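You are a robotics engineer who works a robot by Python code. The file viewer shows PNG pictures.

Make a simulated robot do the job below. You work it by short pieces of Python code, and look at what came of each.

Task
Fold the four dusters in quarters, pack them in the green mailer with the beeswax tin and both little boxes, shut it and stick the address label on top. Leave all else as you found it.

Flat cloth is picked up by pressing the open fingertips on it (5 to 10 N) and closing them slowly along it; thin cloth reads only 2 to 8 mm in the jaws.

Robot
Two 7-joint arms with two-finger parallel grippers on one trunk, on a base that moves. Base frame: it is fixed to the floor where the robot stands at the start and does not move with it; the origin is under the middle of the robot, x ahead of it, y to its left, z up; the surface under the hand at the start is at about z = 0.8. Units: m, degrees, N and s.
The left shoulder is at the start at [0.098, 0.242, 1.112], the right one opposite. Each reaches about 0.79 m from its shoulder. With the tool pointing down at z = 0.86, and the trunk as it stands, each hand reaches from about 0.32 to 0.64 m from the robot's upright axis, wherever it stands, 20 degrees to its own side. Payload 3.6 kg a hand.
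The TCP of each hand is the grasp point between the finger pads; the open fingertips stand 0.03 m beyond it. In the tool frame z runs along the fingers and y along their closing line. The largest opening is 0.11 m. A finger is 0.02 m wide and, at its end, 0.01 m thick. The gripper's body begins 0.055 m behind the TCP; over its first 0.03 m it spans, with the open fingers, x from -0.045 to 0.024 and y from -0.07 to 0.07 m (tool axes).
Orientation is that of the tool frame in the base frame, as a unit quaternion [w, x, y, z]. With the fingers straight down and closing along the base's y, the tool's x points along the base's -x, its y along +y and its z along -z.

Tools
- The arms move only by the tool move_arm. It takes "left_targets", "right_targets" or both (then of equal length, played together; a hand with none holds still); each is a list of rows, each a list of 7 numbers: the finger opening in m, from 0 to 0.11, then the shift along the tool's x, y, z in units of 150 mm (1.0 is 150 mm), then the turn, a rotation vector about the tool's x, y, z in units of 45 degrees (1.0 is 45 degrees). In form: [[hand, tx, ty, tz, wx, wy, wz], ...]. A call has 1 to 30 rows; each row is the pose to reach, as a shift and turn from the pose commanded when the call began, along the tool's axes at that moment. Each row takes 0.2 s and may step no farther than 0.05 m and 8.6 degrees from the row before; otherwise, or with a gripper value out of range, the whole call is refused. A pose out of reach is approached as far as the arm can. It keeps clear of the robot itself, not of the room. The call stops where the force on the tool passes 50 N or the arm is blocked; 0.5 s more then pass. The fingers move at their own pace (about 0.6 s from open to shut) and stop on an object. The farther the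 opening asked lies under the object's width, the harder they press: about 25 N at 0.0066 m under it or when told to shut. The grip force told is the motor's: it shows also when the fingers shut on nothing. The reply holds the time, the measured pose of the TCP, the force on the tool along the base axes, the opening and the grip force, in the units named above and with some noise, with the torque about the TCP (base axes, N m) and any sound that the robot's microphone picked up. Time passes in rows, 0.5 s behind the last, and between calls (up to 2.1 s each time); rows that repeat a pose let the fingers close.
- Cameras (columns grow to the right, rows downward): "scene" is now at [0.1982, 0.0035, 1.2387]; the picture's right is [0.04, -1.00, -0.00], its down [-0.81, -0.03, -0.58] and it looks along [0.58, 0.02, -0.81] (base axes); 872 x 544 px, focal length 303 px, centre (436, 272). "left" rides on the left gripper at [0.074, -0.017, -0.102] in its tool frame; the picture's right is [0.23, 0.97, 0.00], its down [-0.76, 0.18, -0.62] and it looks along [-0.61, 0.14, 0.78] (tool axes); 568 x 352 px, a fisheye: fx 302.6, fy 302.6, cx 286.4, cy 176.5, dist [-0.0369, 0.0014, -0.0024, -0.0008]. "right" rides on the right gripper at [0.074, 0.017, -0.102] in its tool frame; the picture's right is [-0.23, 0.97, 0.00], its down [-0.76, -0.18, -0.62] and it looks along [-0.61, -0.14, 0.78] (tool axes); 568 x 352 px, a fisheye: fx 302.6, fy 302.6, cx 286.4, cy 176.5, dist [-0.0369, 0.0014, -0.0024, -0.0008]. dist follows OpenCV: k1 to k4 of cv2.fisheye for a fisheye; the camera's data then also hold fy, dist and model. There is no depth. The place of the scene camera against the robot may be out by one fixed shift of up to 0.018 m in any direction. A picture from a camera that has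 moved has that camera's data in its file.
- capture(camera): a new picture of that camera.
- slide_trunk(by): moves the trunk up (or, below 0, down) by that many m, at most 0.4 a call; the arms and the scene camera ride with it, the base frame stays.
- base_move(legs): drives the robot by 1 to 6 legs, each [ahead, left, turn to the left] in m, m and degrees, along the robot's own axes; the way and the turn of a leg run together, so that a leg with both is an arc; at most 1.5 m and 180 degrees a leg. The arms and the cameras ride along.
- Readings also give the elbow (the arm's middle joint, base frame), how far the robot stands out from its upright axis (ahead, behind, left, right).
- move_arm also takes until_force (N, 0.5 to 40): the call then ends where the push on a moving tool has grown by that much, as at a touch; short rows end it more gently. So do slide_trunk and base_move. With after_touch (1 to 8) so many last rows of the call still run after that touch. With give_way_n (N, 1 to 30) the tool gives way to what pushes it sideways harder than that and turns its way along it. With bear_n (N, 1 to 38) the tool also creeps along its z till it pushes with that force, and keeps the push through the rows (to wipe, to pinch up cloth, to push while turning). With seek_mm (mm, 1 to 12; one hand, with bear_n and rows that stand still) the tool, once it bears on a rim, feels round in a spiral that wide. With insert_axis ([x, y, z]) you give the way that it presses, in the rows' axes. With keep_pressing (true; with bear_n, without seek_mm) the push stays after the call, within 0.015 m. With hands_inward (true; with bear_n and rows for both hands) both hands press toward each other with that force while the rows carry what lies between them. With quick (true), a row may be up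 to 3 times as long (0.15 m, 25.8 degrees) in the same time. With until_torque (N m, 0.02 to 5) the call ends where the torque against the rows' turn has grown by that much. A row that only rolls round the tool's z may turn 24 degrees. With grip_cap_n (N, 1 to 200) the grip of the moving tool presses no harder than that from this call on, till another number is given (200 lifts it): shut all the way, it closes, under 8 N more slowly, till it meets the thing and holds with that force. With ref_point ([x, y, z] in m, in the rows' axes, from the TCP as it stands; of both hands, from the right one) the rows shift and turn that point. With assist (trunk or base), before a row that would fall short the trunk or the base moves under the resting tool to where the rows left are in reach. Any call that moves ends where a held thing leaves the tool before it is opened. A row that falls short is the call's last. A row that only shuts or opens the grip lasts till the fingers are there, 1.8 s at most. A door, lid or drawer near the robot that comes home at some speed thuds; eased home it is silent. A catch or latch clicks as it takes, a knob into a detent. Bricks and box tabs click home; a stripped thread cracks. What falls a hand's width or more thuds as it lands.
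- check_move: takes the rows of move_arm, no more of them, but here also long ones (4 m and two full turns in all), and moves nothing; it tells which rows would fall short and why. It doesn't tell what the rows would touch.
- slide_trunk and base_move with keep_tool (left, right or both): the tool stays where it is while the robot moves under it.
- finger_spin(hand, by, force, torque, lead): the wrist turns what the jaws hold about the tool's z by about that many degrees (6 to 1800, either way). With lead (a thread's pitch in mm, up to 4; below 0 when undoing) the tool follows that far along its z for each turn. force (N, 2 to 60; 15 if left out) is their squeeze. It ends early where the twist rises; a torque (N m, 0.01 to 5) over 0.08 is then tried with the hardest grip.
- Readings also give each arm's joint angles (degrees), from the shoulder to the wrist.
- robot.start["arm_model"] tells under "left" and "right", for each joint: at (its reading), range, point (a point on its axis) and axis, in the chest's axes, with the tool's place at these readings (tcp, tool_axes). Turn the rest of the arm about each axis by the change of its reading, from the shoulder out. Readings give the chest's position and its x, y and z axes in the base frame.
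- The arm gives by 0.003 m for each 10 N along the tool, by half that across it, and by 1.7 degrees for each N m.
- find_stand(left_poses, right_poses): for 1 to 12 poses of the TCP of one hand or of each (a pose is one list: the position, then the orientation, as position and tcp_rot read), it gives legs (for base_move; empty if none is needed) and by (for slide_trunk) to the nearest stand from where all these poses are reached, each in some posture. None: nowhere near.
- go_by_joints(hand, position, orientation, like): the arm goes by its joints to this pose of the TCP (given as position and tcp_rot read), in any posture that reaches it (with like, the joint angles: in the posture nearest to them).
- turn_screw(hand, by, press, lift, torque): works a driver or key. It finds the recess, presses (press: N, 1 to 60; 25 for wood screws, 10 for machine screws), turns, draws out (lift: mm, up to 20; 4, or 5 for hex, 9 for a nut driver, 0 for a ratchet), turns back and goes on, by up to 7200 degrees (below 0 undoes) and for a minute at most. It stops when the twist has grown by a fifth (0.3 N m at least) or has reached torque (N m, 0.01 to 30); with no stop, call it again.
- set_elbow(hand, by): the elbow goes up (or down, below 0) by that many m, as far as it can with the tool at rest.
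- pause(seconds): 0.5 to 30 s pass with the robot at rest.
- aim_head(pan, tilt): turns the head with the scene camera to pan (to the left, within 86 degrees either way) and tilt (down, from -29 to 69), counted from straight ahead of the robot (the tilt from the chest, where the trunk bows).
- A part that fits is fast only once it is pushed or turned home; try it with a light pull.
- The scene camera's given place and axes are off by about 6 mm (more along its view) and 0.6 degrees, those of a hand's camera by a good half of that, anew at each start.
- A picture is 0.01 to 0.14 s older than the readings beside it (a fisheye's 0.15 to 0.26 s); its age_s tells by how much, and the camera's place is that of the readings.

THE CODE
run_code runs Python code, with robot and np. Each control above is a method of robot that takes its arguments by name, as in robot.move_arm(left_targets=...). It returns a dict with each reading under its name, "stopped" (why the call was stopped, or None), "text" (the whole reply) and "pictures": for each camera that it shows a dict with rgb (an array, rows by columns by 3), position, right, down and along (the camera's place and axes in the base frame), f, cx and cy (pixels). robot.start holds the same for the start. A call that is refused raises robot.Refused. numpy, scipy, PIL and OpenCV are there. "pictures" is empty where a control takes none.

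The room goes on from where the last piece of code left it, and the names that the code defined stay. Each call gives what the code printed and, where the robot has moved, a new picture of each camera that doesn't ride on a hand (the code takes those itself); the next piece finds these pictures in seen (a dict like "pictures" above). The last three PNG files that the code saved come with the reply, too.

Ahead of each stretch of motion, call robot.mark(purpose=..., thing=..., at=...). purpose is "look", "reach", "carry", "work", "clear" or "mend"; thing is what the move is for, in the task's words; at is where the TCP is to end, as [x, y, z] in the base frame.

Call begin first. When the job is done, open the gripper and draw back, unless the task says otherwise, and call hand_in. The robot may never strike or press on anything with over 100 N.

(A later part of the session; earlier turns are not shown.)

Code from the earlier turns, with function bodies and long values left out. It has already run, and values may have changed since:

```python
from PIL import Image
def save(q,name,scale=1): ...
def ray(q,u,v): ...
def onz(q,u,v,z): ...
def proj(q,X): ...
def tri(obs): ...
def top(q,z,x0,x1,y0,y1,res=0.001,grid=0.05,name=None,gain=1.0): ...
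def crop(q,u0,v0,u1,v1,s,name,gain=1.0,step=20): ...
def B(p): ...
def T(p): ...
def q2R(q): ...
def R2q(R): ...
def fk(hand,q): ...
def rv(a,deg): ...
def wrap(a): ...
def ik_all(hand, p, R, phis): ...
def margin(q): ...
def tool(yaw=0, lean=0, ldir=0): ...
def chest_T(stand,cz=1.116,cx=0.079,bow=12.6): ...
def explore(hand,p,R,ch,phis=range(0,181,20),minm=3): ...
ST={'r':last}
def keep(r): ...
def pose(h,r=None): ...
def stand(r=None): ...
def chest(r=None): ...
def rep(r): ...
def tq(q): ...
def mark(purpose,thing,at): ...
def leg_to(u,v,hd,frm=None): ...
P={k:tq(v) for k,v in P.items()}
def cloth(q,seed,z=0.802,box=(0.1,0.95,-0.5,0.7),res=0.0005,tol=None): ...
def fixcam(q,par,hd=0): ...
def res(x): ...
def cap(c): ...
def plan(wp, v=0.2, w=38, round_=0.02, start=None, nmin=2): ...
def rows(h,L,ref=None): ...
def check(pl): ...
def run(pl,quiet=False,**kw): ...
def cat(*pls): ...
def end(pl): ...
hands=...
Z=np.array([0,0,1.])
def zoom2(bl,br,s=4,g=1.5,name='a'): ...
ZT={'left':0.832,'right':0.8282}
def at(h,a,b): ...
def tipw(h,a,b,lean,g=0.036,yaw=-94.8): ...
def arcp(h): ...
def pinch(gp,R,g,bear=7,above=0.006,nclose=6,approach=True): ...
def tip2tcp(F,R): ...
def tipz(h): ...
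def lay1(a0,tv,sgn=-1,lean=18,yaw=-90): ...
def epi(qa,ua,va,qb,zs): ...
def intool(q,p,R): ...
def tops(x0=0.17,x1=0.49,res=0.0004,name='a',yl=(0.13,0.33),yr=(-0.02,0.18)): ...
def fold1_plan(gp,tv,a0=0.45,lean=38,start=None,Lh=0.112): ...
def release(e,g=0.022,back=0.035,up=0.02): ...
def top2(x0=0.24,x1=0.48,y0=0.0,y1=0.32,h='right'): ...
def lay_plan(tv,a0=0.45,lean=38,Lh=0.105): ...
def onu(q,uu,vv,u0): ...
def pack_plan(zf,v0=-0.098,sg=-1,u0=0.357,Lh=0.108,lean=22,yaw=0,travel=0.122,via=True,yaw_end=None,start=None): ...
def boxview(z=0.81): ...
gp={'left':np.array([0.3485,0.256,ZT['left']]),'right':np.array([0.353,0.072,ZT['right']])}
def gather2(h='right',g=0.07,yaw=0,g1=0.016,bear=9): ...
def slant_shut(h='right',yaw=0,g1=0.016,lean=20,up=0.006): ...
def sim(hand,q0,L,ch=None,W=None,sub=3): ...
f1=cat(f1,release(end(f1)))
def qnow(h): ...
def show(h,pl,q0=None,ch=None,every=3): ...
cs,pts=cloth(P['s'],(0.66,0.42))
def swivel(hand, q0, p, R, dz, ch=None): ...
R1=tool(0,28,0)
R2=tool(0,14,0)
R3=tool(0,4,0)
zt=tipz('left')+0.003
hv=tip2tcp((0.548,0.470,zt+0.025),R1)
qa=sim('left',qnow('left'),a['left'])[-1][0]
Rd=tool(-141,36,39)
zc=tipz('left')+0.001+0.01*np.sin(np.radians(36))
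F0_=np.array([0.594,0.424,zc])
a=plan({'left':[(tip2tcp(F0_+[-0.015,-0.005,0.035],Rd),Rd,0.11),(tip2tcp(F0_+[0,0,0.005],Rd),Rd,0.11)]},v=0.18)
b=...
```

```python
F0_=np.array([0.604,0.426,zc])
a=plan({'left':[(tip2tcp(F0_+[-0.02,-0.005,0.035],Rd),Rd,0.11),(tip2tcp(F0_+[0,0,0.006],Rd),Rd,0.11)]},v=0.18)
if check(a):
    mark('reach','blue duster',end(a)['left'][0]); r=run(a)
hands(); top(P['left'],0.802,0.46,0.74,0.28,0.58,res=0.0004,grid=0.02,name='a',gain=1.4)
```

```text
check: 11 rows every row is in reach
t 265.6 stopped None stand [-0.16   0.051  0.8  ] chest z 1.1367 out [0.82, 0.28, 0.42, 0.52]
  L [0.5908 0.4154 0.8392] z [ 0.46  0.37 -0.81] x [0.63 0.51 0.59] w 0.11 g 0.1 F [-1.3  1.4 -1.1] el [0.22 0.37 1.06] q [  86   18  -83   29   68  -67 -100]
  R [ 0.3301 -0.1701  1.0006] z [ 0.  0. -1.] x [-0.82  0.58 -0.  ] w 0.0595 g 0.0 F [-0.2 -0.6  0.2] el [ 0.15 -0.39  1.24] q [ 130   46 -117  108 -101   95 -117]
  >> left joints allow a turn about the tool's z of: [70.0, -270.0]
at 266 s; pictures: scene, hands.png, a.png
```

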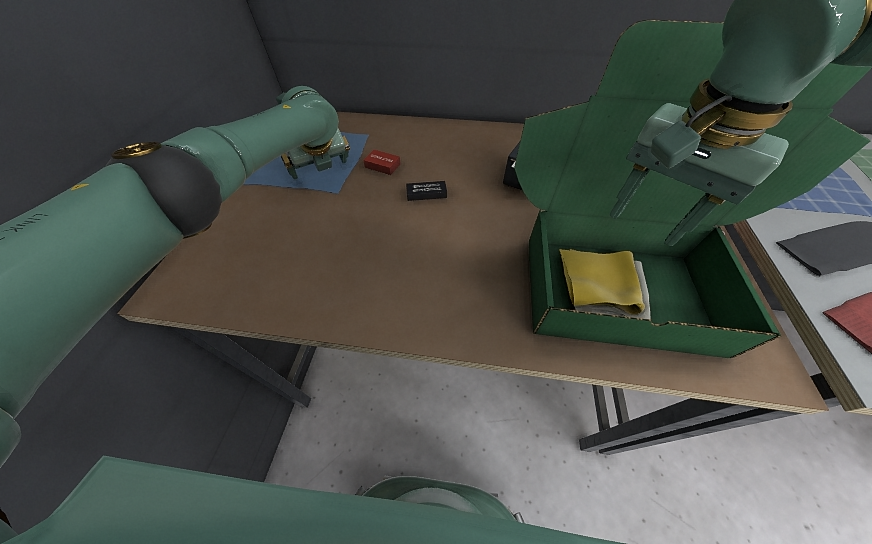

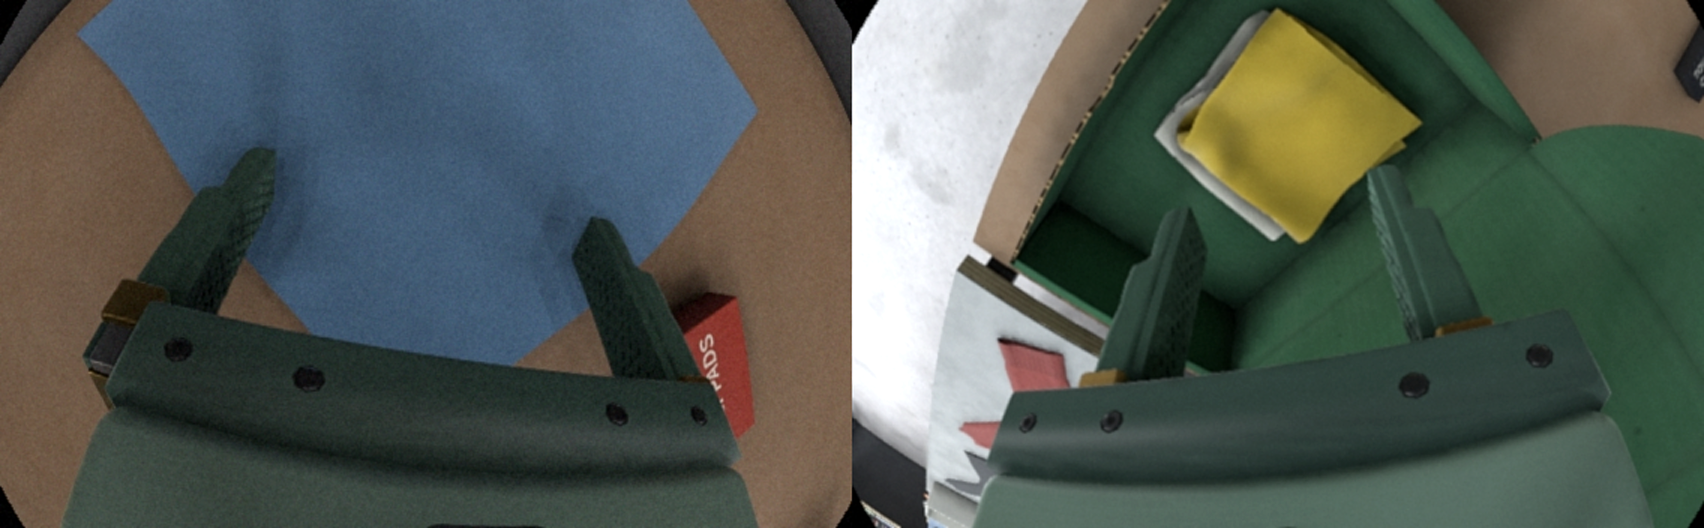

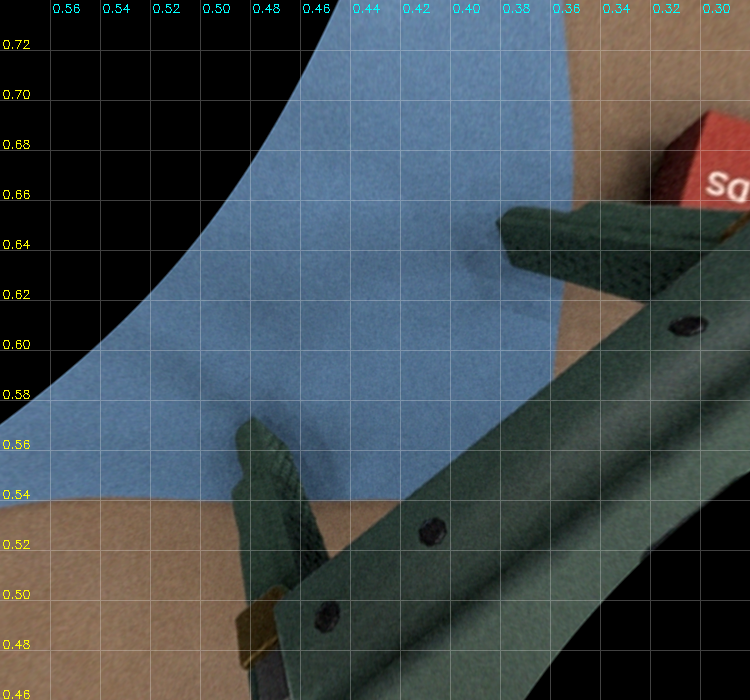

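```python
p0,Rn=pose('left'); p0=end(a)['left'][0]
b=plan({'left':[(p0+[du,dv,0],Rd,0.11) for du,dv in [(-0.16,-0.003),(-0.278,-0.115),(-0.316,-0.311)]]},v=0.115,round_=0.03,start=end(a))
b={'left':[(p0,Rd,0.11)]*4+b['left']}
print(len(b['left']))
if len(b['left'])<=30:
    mark('carry','blue duster',end(b)['left'][0]); r=run(b,bear_n=4)
hands(); P['s']=cap('scene'); top2(0.18,0.56,-0.02,0.36,'left')
```

```text
29
t 269.1 stopped stopped in row 16 (left hand): the force on the tool passed its limit at 60 N (the readings are from after the stop); the commanded pose is now the measured one stand [-0.16   0.051  0.8  ] chest z 1.1362 out [0.65, 0.28, 0.54, 0.52]
  L [0.4281 0.4017 0.8296] z [ 0.54  0.39 -0.75] x [0.59 0.45 0.67] w 0.11 g 0.0 F [-0.9  2.2  2.1] el [0.12 0.52 1.04] q [ 77  51 -86 100  57 -92 -56]
  R [ 0.3299 -0.1695  0.9997] z [ 0.  0. -1.] x [-0.82  0.58 -0.  ] w 0.0595 g 0.0 F [-0.2  0.2 -0.1] el [ 0.15 -0.39  1.23] q [ 130   46 -117  108 -101   95 -117]
  >> left joints allow a turn about the tool's z of: [120.0, -310.0]
  >> stops so far: 1, the hardest at 60 N
  >> stopped in row 16 (left hand): the force on the tool passed its limit at 60 N (the readings are from after the stop); the commanded pose is now the measured one
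at 269 s; hardest force stop 60 N; pictures: scene, hands.png, a.png
```

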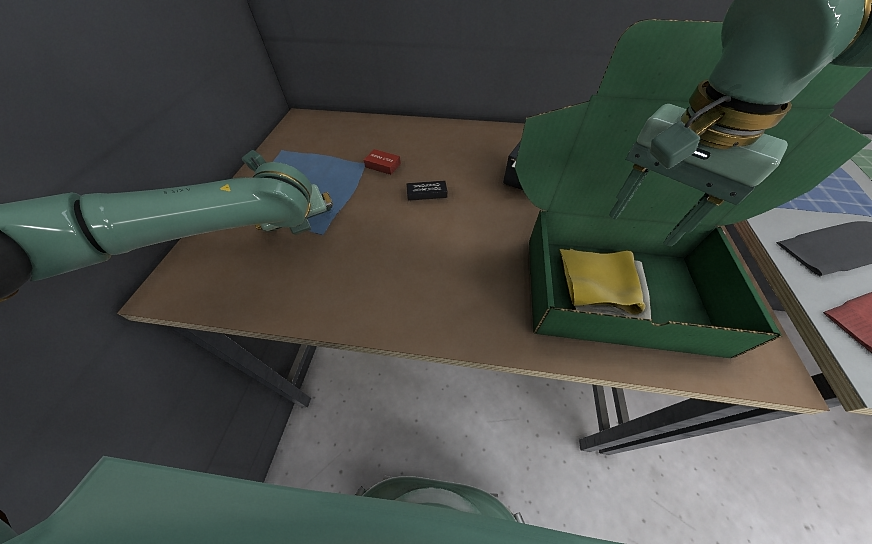

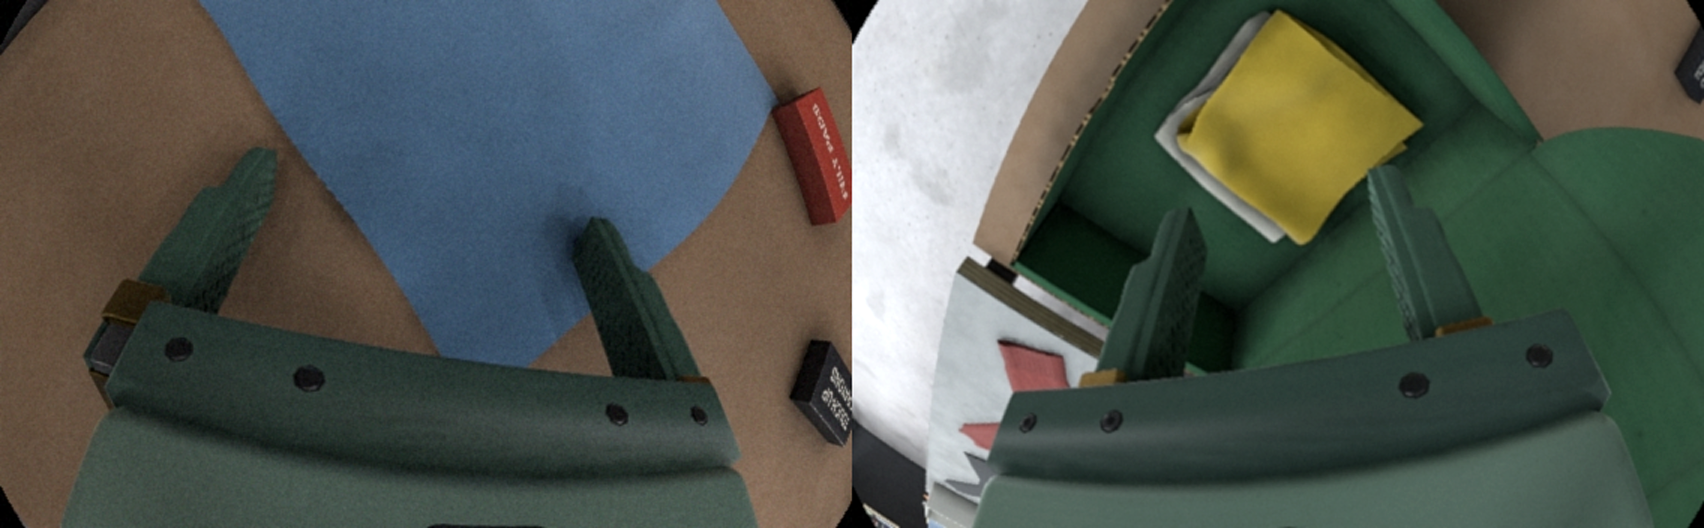

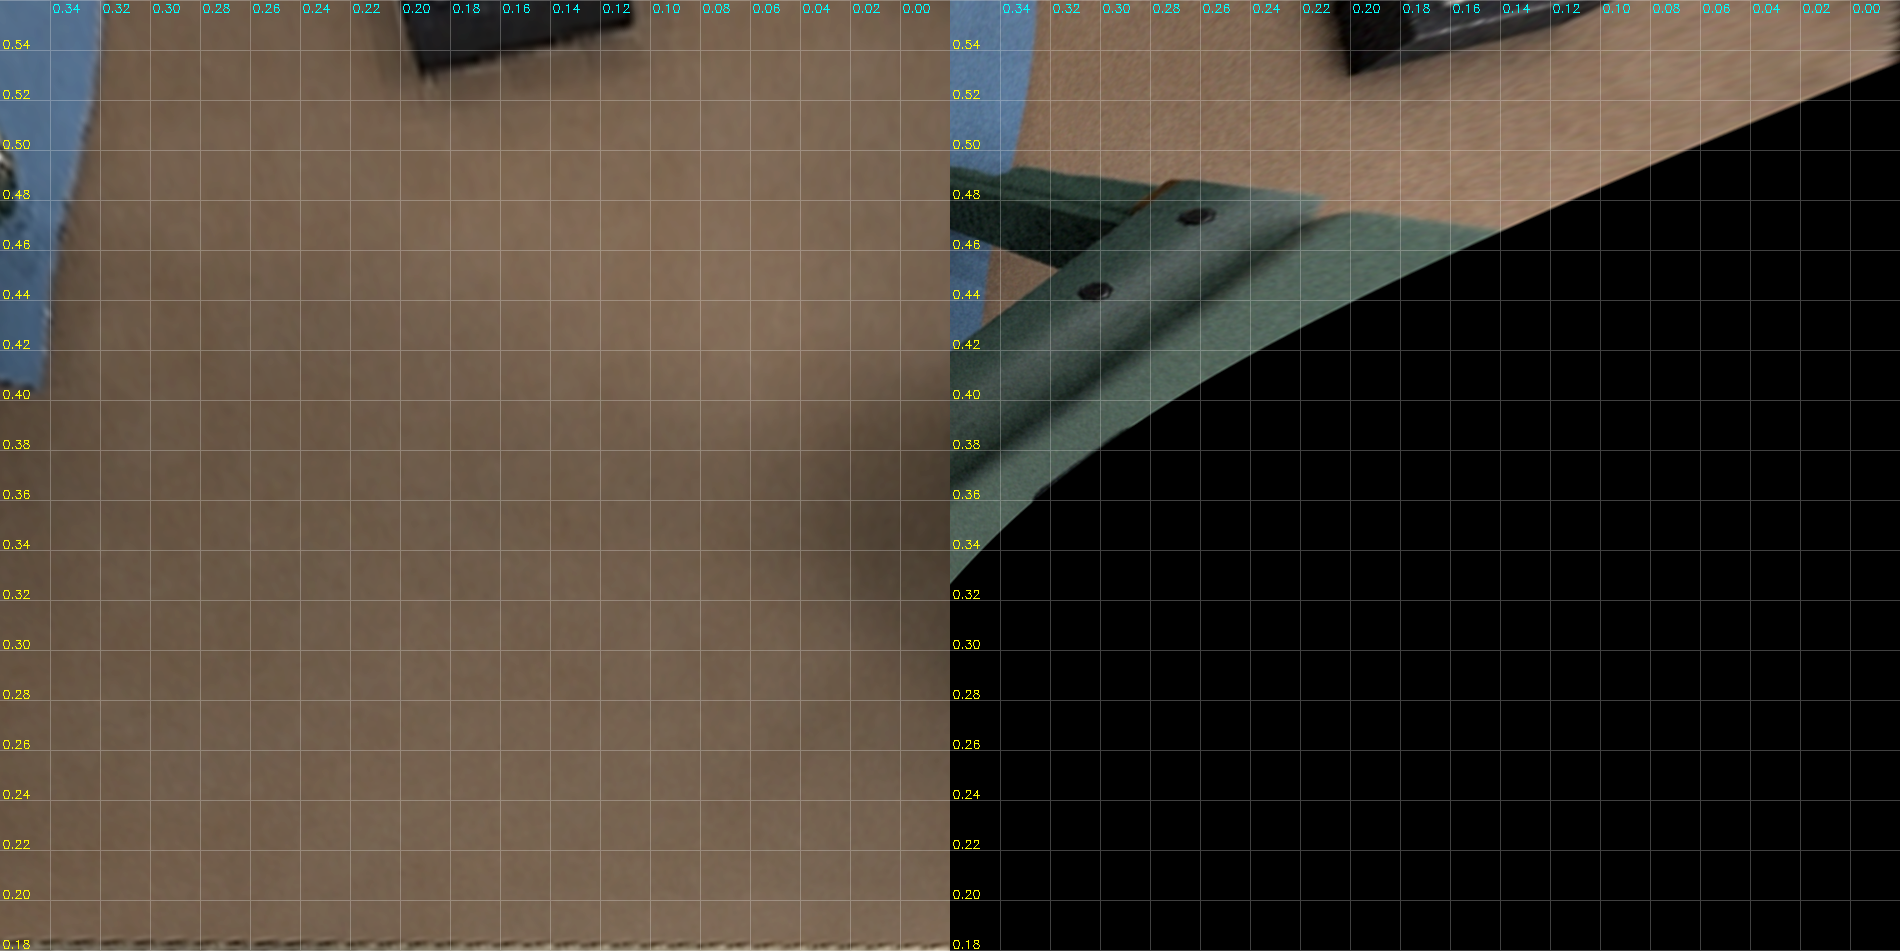

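```python
a_=top(P['s'],0.802,0.34,0.78,0.16,0.66,res=0.0006,grid=0.02,gain=1.4); b_=top(P['left'],0.803,0.34,0.78,0.16,0.66,res=0.0006,grid=0.02,gain=1.4)
Image.fromarray(np.concatenate([a_,b_],1)).save('a.png')
```

```text
at 269 s; pictures: a.png
```

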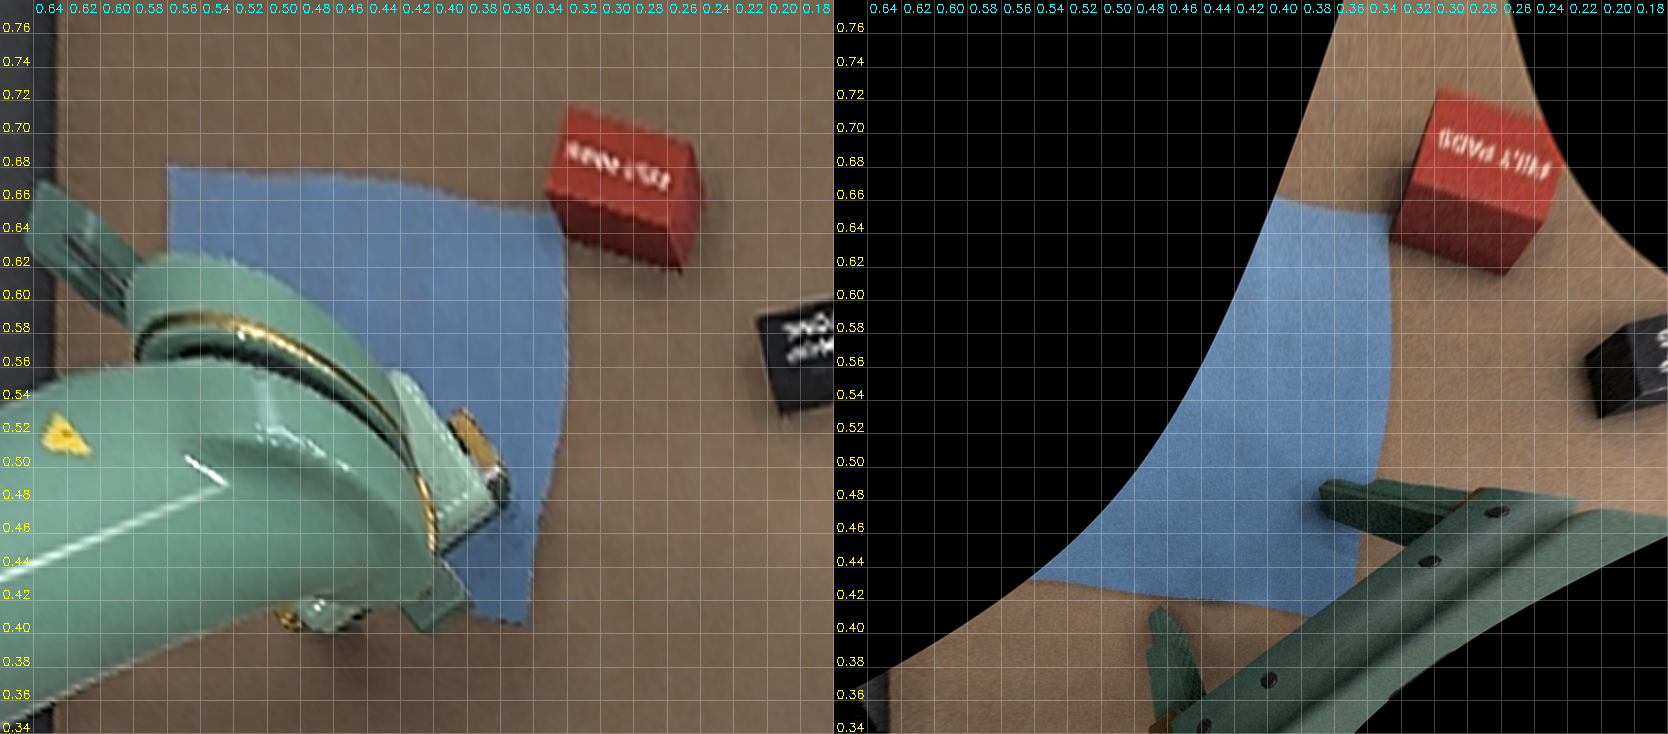

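```python
Ru=tool(-141); c0=np.array([0.484,0.412,ZT['left']+0.003])
a=plan({'left':[(pose('left')[0]+[0.003,0,0.02],None,0.11),(c0+[0,0,0.016],Ru,0.11),(c0,Ru,0.11)]},v=0.12)
Re_=tool(-135)
b=plan({'left':[(c0+[-0.06,-0.003,0],tool(-139),0.11),(c0+[-0.155,-0.10,0],tool(-137),0.11),((0.295,0.116,c0[2]),Re_,0.11)]},v=0.115,round_=0.025,start=end(a))
show('left',cat(a,b),every=4)
if check(cat(a,b)):
    mark('mend','blue duster',c0); r=run(a)
    hands(); top(P['left'],0.802,0.38,0.62,0.28,0.54,res=0.0004,grid=0.02,name='a',gain=1.4)
```

```text
0 [0.43  0.402 0.835] el [0.12 0.52 1.04] wr [0.33 0.33 0.98] q [ 77  51 -86 100  57 -93 -57] err 0.0 margin 44 j 4
4 [0.461 0.408 0.85 ] el [0.15 0.5  1.06] wr [0.41 0.37 1.03] q [ 84  45 -80  78  89 -93 -80] err 0.0 margin 66 j 4
8 [0.484 0.412 0.835] el [0.2  0.43 1.06] wr [0.48 0.41 1.02] q [  85   31  -76   43  108 -101 -100] err 0.0 margin 40 j 4
12 [0.416 0.396 0.835] el [0.15 0.5  1.06] wr [0.42 0.4  1.02] q [  82   46  -79   75  109 -101  -80] err 0.0 margin 54 j 5
16 [0.352 0.335 0.835] el [0.13 0.52 1.06] wr [0.35 0.33 1.02] q [  82   51  -82   97  108 -101  -60] err 0.0 margin 46 j 4
20 [0.319 0.255 0.835] el [0.16 0.49 1.06] wr [0.32 0.25 1.02] q [  83   44  -86  106  107 -103  -43] err 0.0 margin 38 j 4
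24 [0.304 0.166 0.835] el [0.2  0.43 1.05] wr [0.3  0.17 1.02] q [  85   31  -89  105  107 -104  -29] err 0.0 margin 39 j 4
27 [0.295 0.116 0.835] el [0.21 0.39 1.05] wr [0.29 0.12 1.02] q [  85   23  -91  102  107 -105  -23] err 0.0 margin 41 j 4
check: 28 rows every row is in reach
t 272.1 stopped None stand [-0.16   0.051  0.8  ] chest z 1.1368 out [0.72, 0.28, 0.44, 0.52]
  L [0.4856 0.4133 0.8324] z [-0.01 -0.01 -1.  ] x [ 0.77  0.64 -0.02] w 0.11 g 0.2 F [-1.4  1.  -0.4] el [0.2  0.43 1.06] q [  85   30  -75   40  108 -102 -101]
  R [ 0.3302 -0.1698  0.9996] z [ 0.  0. -1.] x [-0.82  0.58 -0.  ] w 0.0595 g 0.1 F [ 0.1 -0.3  0.2] el [ 0.15 -0.39  1.24] q [ 130   46 -117  108 -101   95 -117]
  >> left joints allow a turn about the tool's z of: [70.0, -280.0]
  >> stops so far: 1, the hardest at 60 N
at 272 s; pictures: scene, hands.png, a.png
```

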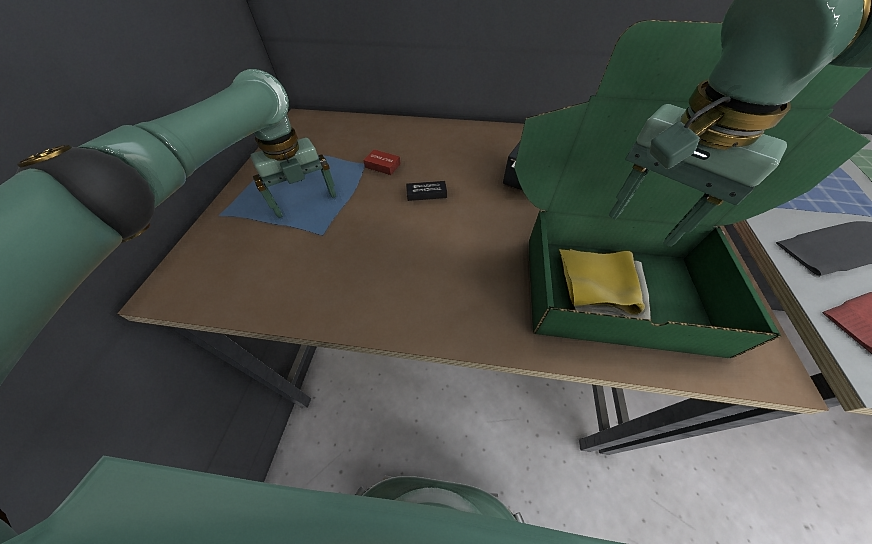

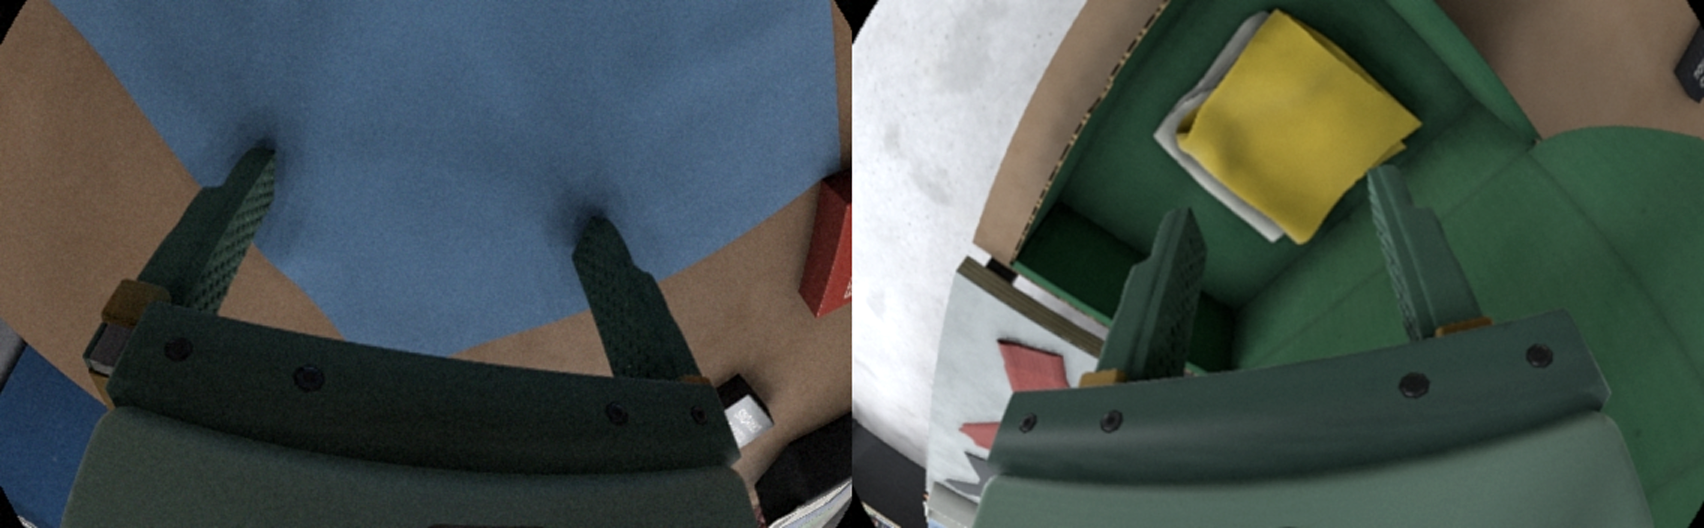

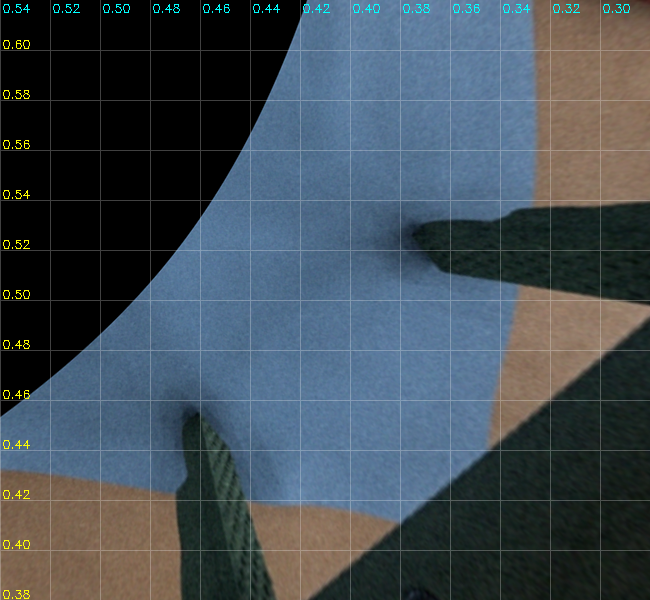

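```python
p0,Rn=pose('left')
b=plan({'left':[(p0+[-0.06,-0.003,0],tool(-139),0.11),(p0+[-0.155,-0.10,0],tool(-137),0.11),((0.296,0.117,p0[2]),Re_,0.11)]},v=0.10,round_=0.025,start={'left':(p0,Ru,0.11)})
b={'left':[(p0,Ru,0.11)]*3+b['left']}
print(len(b['left']))
mark('carry','blue duster',end(b)['left'][0]); r=run(b,bear_n=4)
hands(); P['s']=cap('scene'); top2(0.18,0.56,-0.02,0.36,'left')
```

```text
25
t 277.5 stopped None stand [-0.16   0.051  0.8  ] chest z 1.1368 out [0.54, 0.28, 0.4, 0.52]
  L [0.2951 0.1176 0.8323] z [ 0.  0. -1.] x [0.71 0.71 0.  ] w 0.11 g 0.1 F [-1.3  2.   3.5] el [0.21 0.39 1.04] q [  84   23  -89  102  106 -106  -23]
  R [ 0.3301 -0.1699  0.9996] z [ 0.  0. -1.] x [-0.82  0.58 -0.  ] w 0.0595 g 0.1 F [ 0.1 -0.1  0.6] el [ 0.15 -0.39  1.23] q [ 130   46 -117  108 -101   95 -117]
  >> left joints allow a turn about the tool's z of: [150.0, -200.0]
  >> stops so far: 1, the hardest at 60 N
at 278 s; pictures: scene, hands.png, a.png
```

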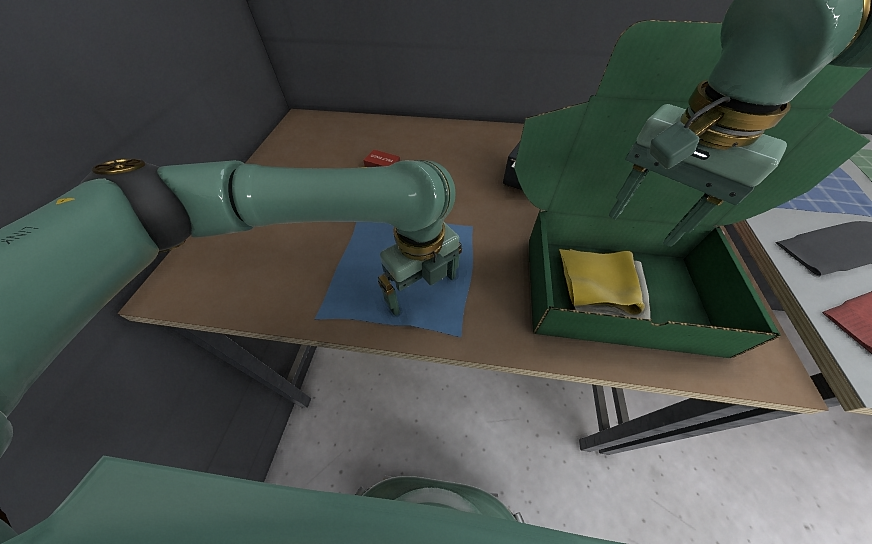

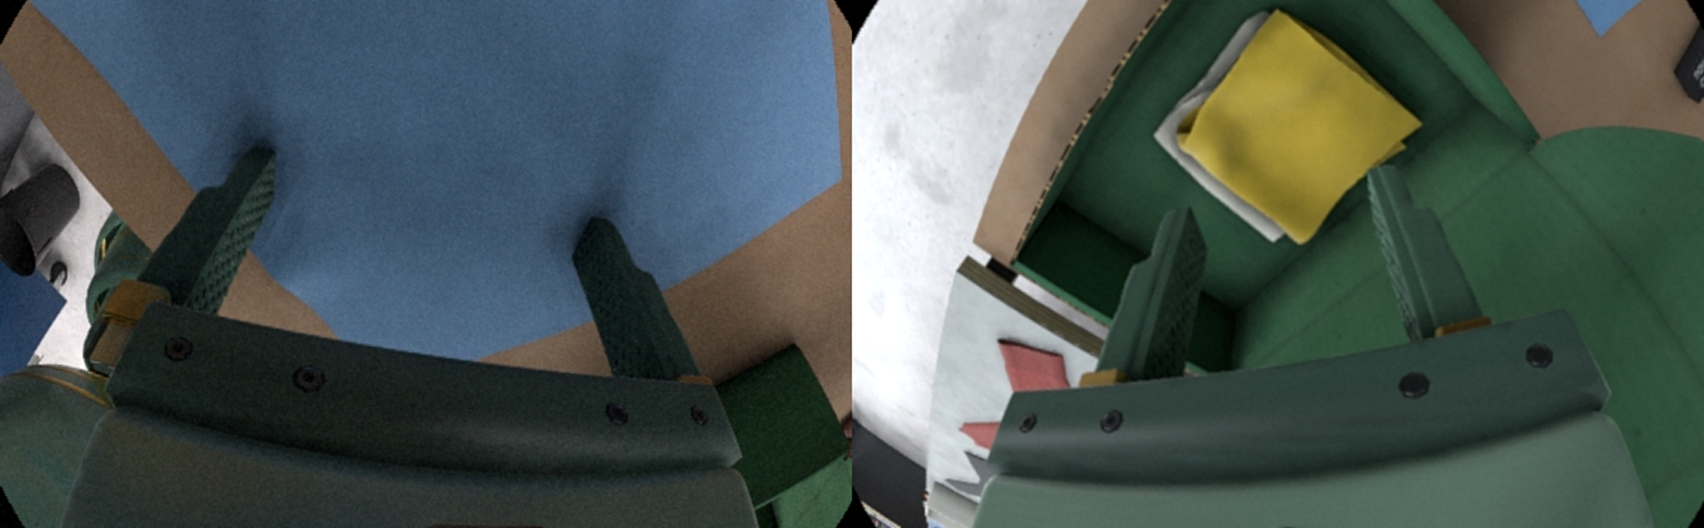

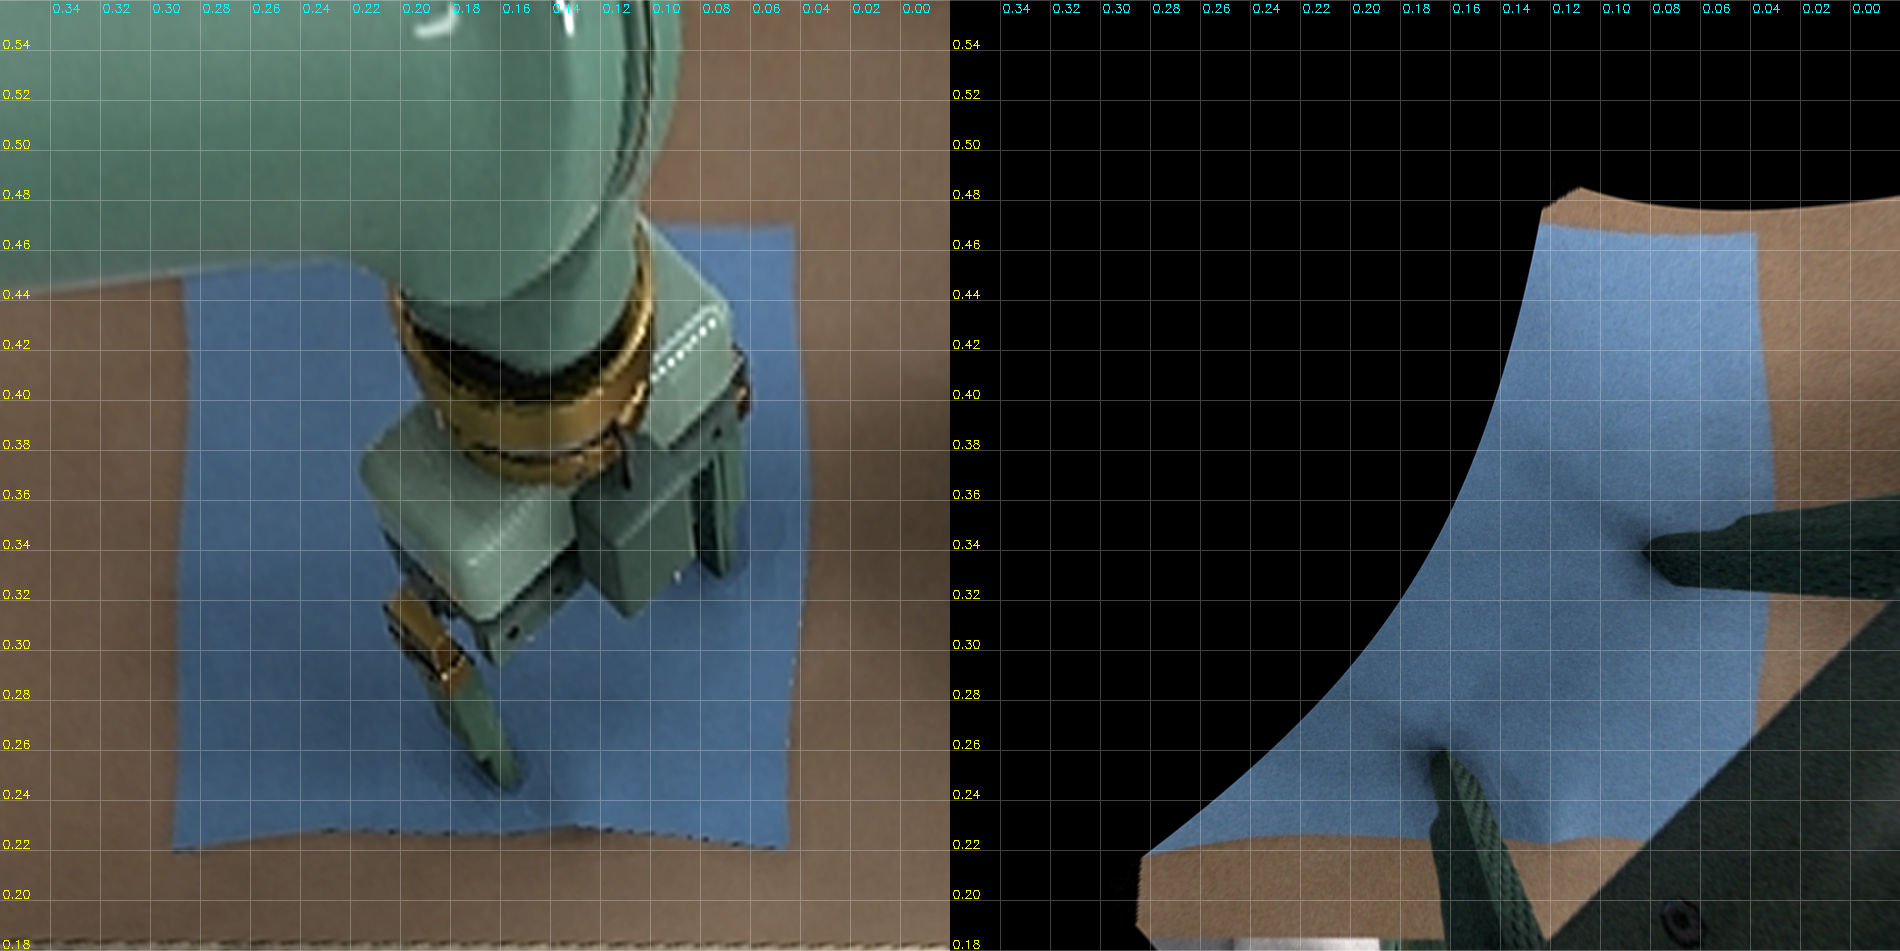

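```python
gp={'left':np.array([0.3455,0.256,ZT['left']]),'right':np.array([0.3495,0.072,ZT['right']])}
tv={'left':0.256,'right':0.072}
a=plan({'left':[(pose('left')[0]+[0.004,0.01,0.03],tool(-128),0.04),((0.335,0.23,0.875),tool(-98),0.04),(gp['left']+Z*0.03,tool(-90),0.04),(gp['left']+Z*0.006,tool(-90),0.04)],
        'right':[((0.333,-0.135,0.995),tool(-44),0.04),((0.343,0.0,0.955),tool(-76),0.04),(gp['right']+Z*0.04,tool(-90),0.04),(gp['right']+Z*0.006,tool(-90),0.04)]},v=0.18)
a['left'][0]=(a['left'][0][0],a['left'][0][1],0.11); a['left'][1]=(a['left'][1][0],a['left'][1][1],0.11)
f1=fold1_plan(gp,tv,start=end(a)); f1=cat(f1,release(end(f1)))
for h in ['left','right']: show(h,cat(a,f1),every=5)
print([np.round(x[0][2],3) for x in a['left']])
check(a)
```

```text
0 [0.296 0.121 0.84 ] el [0.21 0.4  1.05] wr [0.3  0.12 1.03] q [  85   24  -89  103  108 -106  -21] err 0.0 margin 41 j 4
5 [0.333 0.224 0.873] el [0.18 0.47 1.08] wr [0.33 0.22 1.06] q [  90   39  -89  103  114 -105   -2] err 0.0 margin 40 j 4
10 [0.346 0.256 0.838] el [0.17 0.48 1.07] wr [0.35 0.26 1.03] q [  86   41  -89   99  108 -100   -1] err 0.0 margin 44 j 4
15 [0.384 0.256 0.943] el [0.18 0.48 1.12] wr [0.36 0.26 1.13] q [  98   41  -86   98  118 -108    1] err 0.0 margin 46 j 4
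20 [0.4   0.256 0.937] el [0.17 0.49 1.1 ] wr [0.33 0.26 1.11] q [ 94  44 -83 106  97 -99   2] err 0.0 margin 38 j 4
25 [0.309 0.256 0.844] el [0.11 0.53 1.04] wr [0.2  0.26 1.  ] q [ 75  53 -91 131  55 -93  22] err 0.0 margin 13 j 4
30 [0.291 0.256 0.891] el [0.11 0.54 1.06] wr [0.17 0.26 1.04] q [  80   56  -89  139   63 -101   27] err 0.0 margin 5 j 4
0 [ 0.331 -0.16   0.998] el [ 0.16 -0.39  1.23] wr [ 0.33 -0.16  1.19] q [ 129   44 -116  108 -101   94 -113] err 0.0 margin 31 j 3
5 [ 0.343 -0.006  0.954] el [ 0.23 -0.26  1.21] wr [ 0.34 -0.01  1.14] q [ 117   20 -109   95 -103   91  -60] err 0.0 margin 38 j 3
10 [0.35  0.072 0.834] el [ 0.25 -0.18  1.12] wr [0.35 0.07 1.02] q [ 101    4 -111   78 -109   83  -40] err 0.0 margin 26 j 2
15 [0.385 0.072 0.939] el [ 0.24 -0.18  1.19] wr [0.37 0.07 1.13] q [ 113    5 -108   77 -107   89  -45] err 0.0 margin 27 j 2
20 [0.4   0.072 0.933] el [ 0.24 -0.19  1.19] wr [0.33 0.07 1.11] q [ 114    6 -111   86 -120   81  -29] err 0.0 margin 28 j 2
25 [0.309 0.072 0.84 ] el [ 0.24 -0.16  1.16] wr [0.2  0.07 0.99] q [ 109    0 -124  109 -156   87   10] err 0.0 margin 8 j 5
30 [0.291 0.072 0.887] el [ 0.24 -0.16  1.19] wr [0.17 0.07 1.04] q [ 115    0 -120  116 -153   91   10] err 0.0 margin 11 j 5
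[np.float64(0.84), np.float64(0.858), np.float64(0.865), np.float64(0.869), np.float64(0.872), np.float64(0.873), np.float64(0.871), np.float64(0.867), np.float64(0.861), np.float64(0.846), np.float64(0.838)]
check: 11 rows every row is in reach
at 278 s; pictures: scene
```

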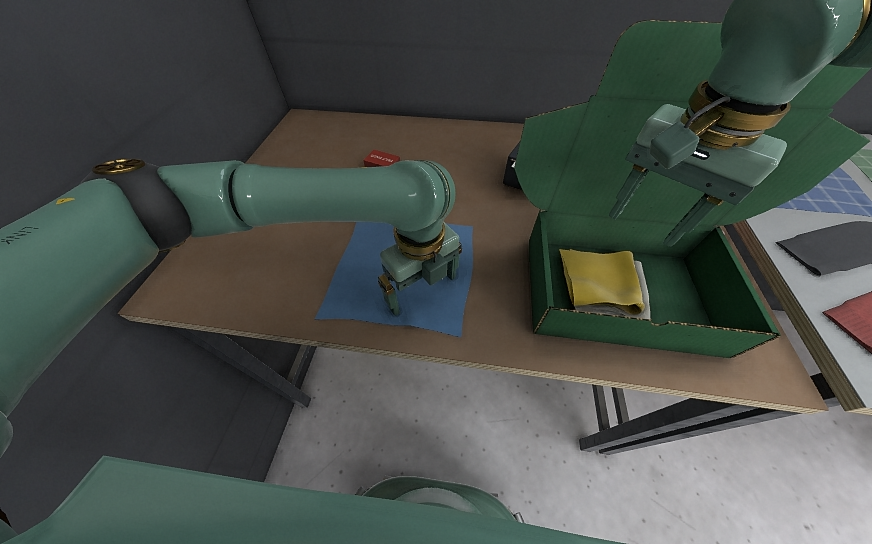

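```python
mark('reach','blue duster',gp['right'])
r=run(a)
err=max(np.linalg.norm(pose(h)[0]-gp[h]-Z*0.006) for h in gp); print(err)
r=pinch(gp,tool(-90),0.04,approach=err>0.003)
if r['left_width']>0.0012 and r['right_width']>0.0012:
    pl_=fold1_plan(gp,tv)
    pl2=cat(pl_,release(end(pl_)))
    if check(pl2):
        mark('work','blue duster',end(pl_)['right'][0])
        run(pl2)
hands(); P['s']=cap('scene'); top2()
```

```text
t 280.2 stopped None stand [-0.16   0.051  0.8  ] chest z 1.1368 out [0.57, 0.28, 0.49, 0.31]
  L [0.3452 0.256  0.8357] z [-0.01 -0.   -1.  ] x [-0.  1. -0.] w 0.0403 g 0.1 F [-0.9  0.7 -0.3] el [0.17 0.48 1.07] q [  86   41  -89   99  108 -100   -2]
  R [0.3498 0.0713 0.8341] z [-0. -0. -1.] x [-0.  1. -0.] w 0.0406 g 0.0 F [ 0.7 -0.4  0. ] el [ 0.25 -0.18  1.12] q [ 101    4 -111   78 -109   83  -40]
  >> left joints allow a turn about the tool's z of: [180.0, -180.0]
  >> right joints allow a turn about the tool's z of: [230.0, -130.0]
  >> stops so far: 1, the hardest at 60 N
0.002316737066365431
t 283.5 stopped None stand [-0.16   0.051  0.8  ] chest z 1.137 out [0.57, 0.28, 0.49, 0.31]
  L [0.3453 0.2554 0.8316] z [-0.  0. -1.] x [0. 1. 0.] w 0.0021 g 25.3 F [-0.3  0.3  7.7] el [0.17 0.48 1.07] q [ 86  41 -89  99 108 -99  -2]
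  R [0.3492 0.072  0.8286] z [ 0.  0. -1.] x [0. 1. 0.] w 0.0021 g 25.1 F [-0.3 -0.7  6.2] el [ 0.25 -0.18  1.12] q [ 100    4 -111   77 -110   82  -40]
  >> left joints allow a turn about the tool's z of: [170.0, -180.0]
  >> right joints allow a turn about the tool's z of: [230.0, -130.0]
  >> stops so far: 1, the hardest at 60 N
check: 20 rows every row is in reach
t 288.0 stopped None stand [-0.16   0.051  0.8  ] chest z 1.1368 out [0.49, 0.28, 0.55, 0.31]
  L [0.2904 0.2565 0.8873] z [ 0.61  0.   -0.79] x [-0.  1.  0.] w 0.0221 g 0.0 F [-2.2  0.4 -1. ] el [0.11 0.54 1.06] q [  78   56  -88  139   63 -101   26]
  R [0.2908 0.0716 0.8846] z [ 0.61  0.   -0.79] x [-0.  1.  0.] w 0.0221 g 0.0 F [ 0.5 -0.3  0.7] el [ 0.24 -0.16  1.19] q [ 115    0 -121  116 -153   91   11]
  >> left joints allow a turn about the tool's z of: [220.0, -210.0]
  >> right joints allow a turn about the tool's z of: [170.0, -220.0]
  >> stops so far: 1, the hardest at 60 N
at 288 s; pictures: scene, hands.png, a.png
```

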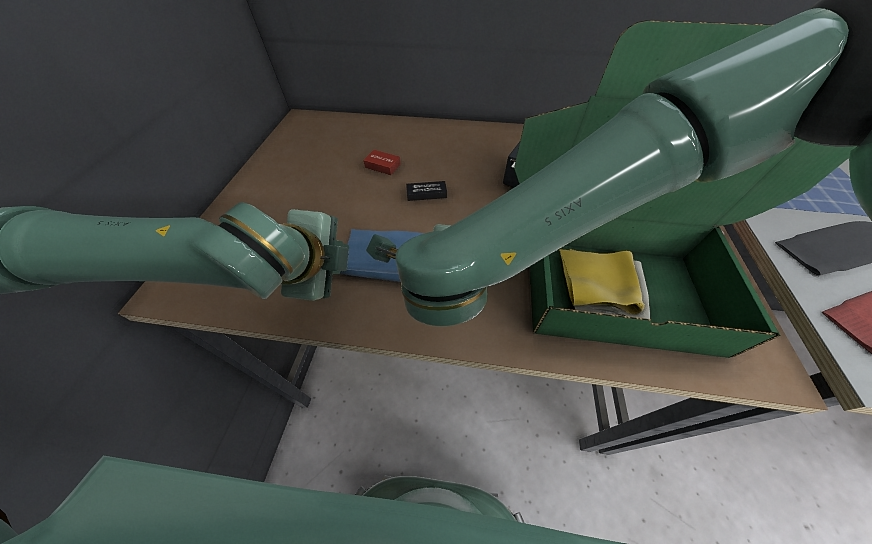

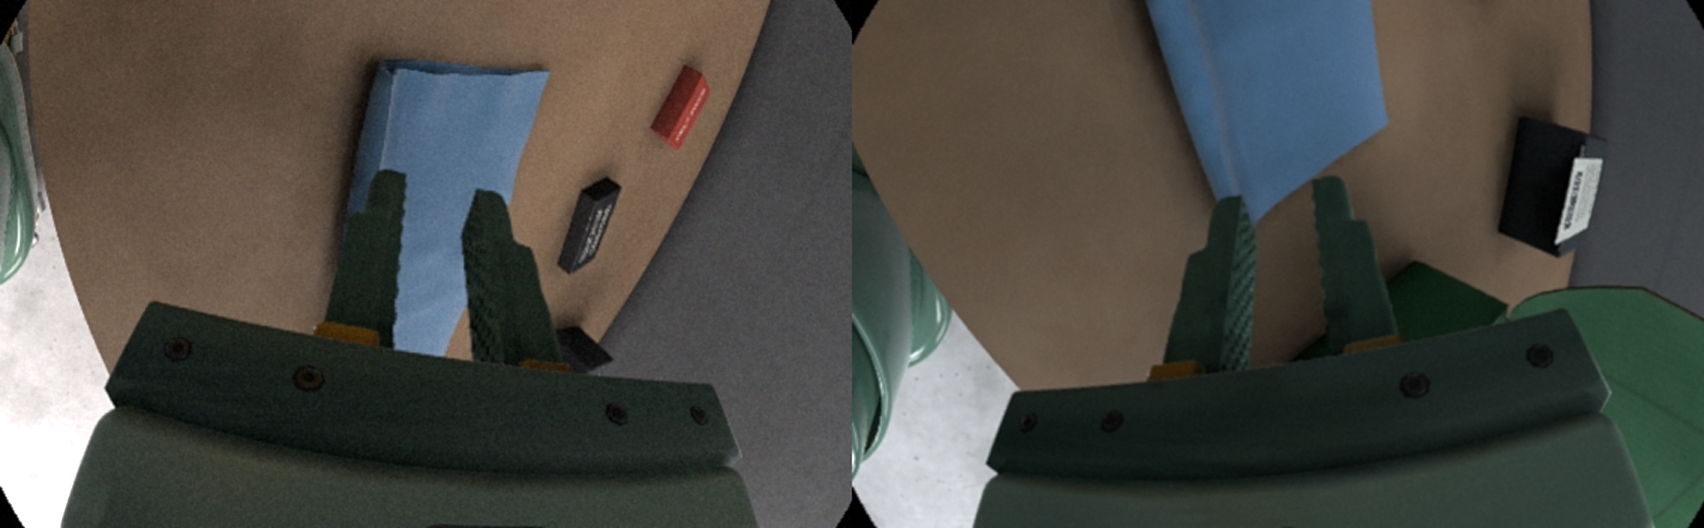

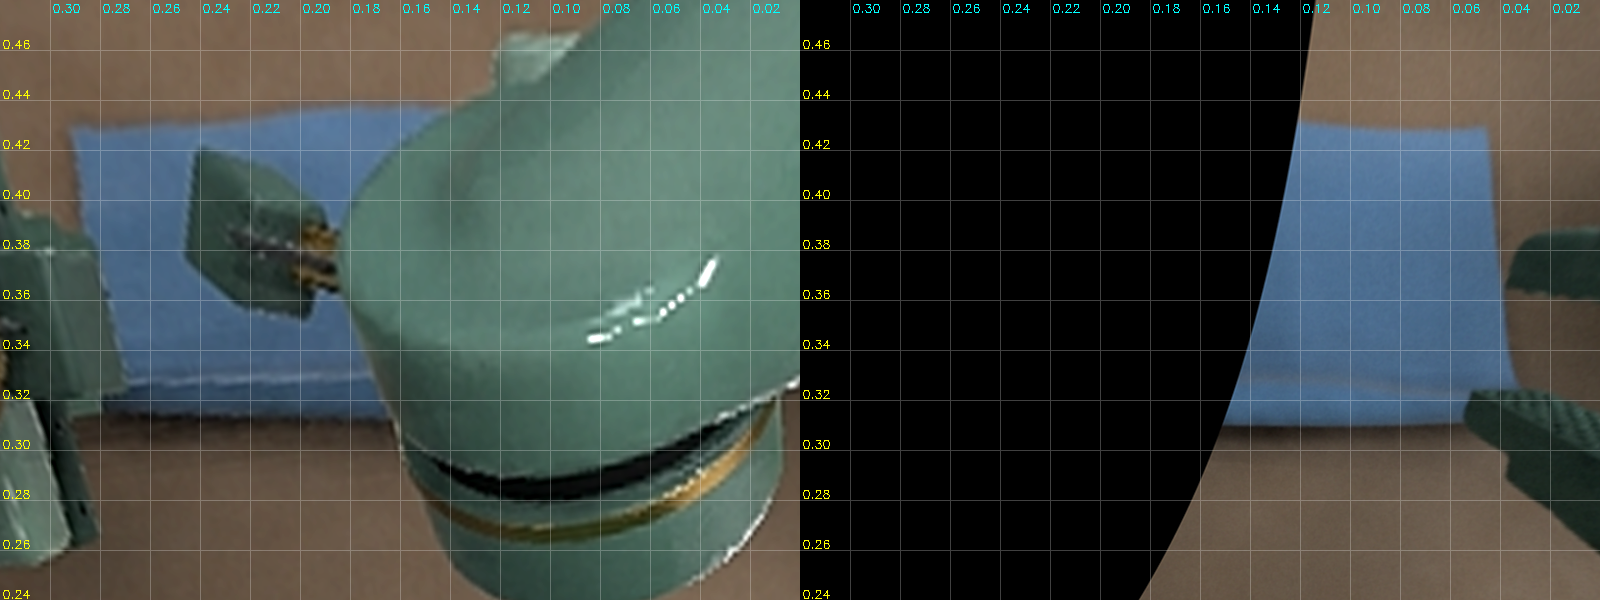

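```python
mid=np.array([0.371,0.163,ZT['right']+0.002])
pl_=plan({'left':[((0.305,0.31,0.93),tool(-90,22,0),0.04),((0.325,0.345,0.98),tool(-90,6,0),0.04),((0.33,0.35,0.99),tool(-90),0.04)],
          'right':[((0.31,0.09,0.93),tool(-65,15,0),0.07),((0.362,0.155,0.885),tool(-10),0.07),(mid+Z*0.008,tool(0),0.07)]},v=0.16)
o=sim('left',qnow('left'),pl_['left']); print(max(x[1][1] for x in o))
if max(x[1][1] for x in o)<0.556 and check(pl_):
    mark('reach','blue duster',mid)
    run(pl_)
    hands(); P['s']=cap('scene'); top2()
```

```text
0.5599795247931114
at 288 s; pictures: none, as the robot has not moved
```

```python
pl_=plan({'left':[((0.33,0.305,0.93),tool(-90,20,0),0.04),((0.37,0.34,0.97),tool(-90,4,0),0.04),((0.375,0.345,0.98),tool(-90),0.04)],
          'right':[((0.31,0.09,0.93),tool(-65,15,0),0.07),((0.362,0.155,0.885),tool(-10),0.07),(mid+Z*0.008,tool(0),0.07)]},v=0.16)
o=sim('left',qnow('left'),pl_['left']); print(max(x[1][1] for x in o))
if max(x[1][1] for x in o)<0.556 and check(pl_):
    mark('reach','blue duster',mid)
    run(pl_)
    hands(); P['s']=cap('scene'); top2()
```

```text
0.548057017113133
check: 15 rows every row is in reach
t 291.6 stopped None stand [-0.16   0.051  0.8  ] chest z 1.1366 out [0.59, 0.28, 0.53, 0.31]
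  L [0.3759 0.3448 0.9805] z [ 0. -0. -1.] x [-0.  1. -0.] w 0.0403 g 0.1 F [-0.9  0.5 -0.5] el [0.14 0.52 1.14] q [ 103   51  -86   94  131 -117   -8]
  R [0.371  0.1629 0.8377] z [ 0. -0. -1.] x [-1.  0. -0.] w 0.0697 g 0.1 F [-0.5 -0.1 -0.1] el [ 0.22 -0.07  1.12] q [ 101  -17 -117   48  -95   83 -140]
  >> left joints allow a turn about the tool's z of: [190.0, -210.0]
  >> right joints allow a turn about the tool's z of: [310.0, -30.0]
  >> stops so far: 1, the hardest at 60 N
at 292 s; pictures: scene, hands.png, a.png
```

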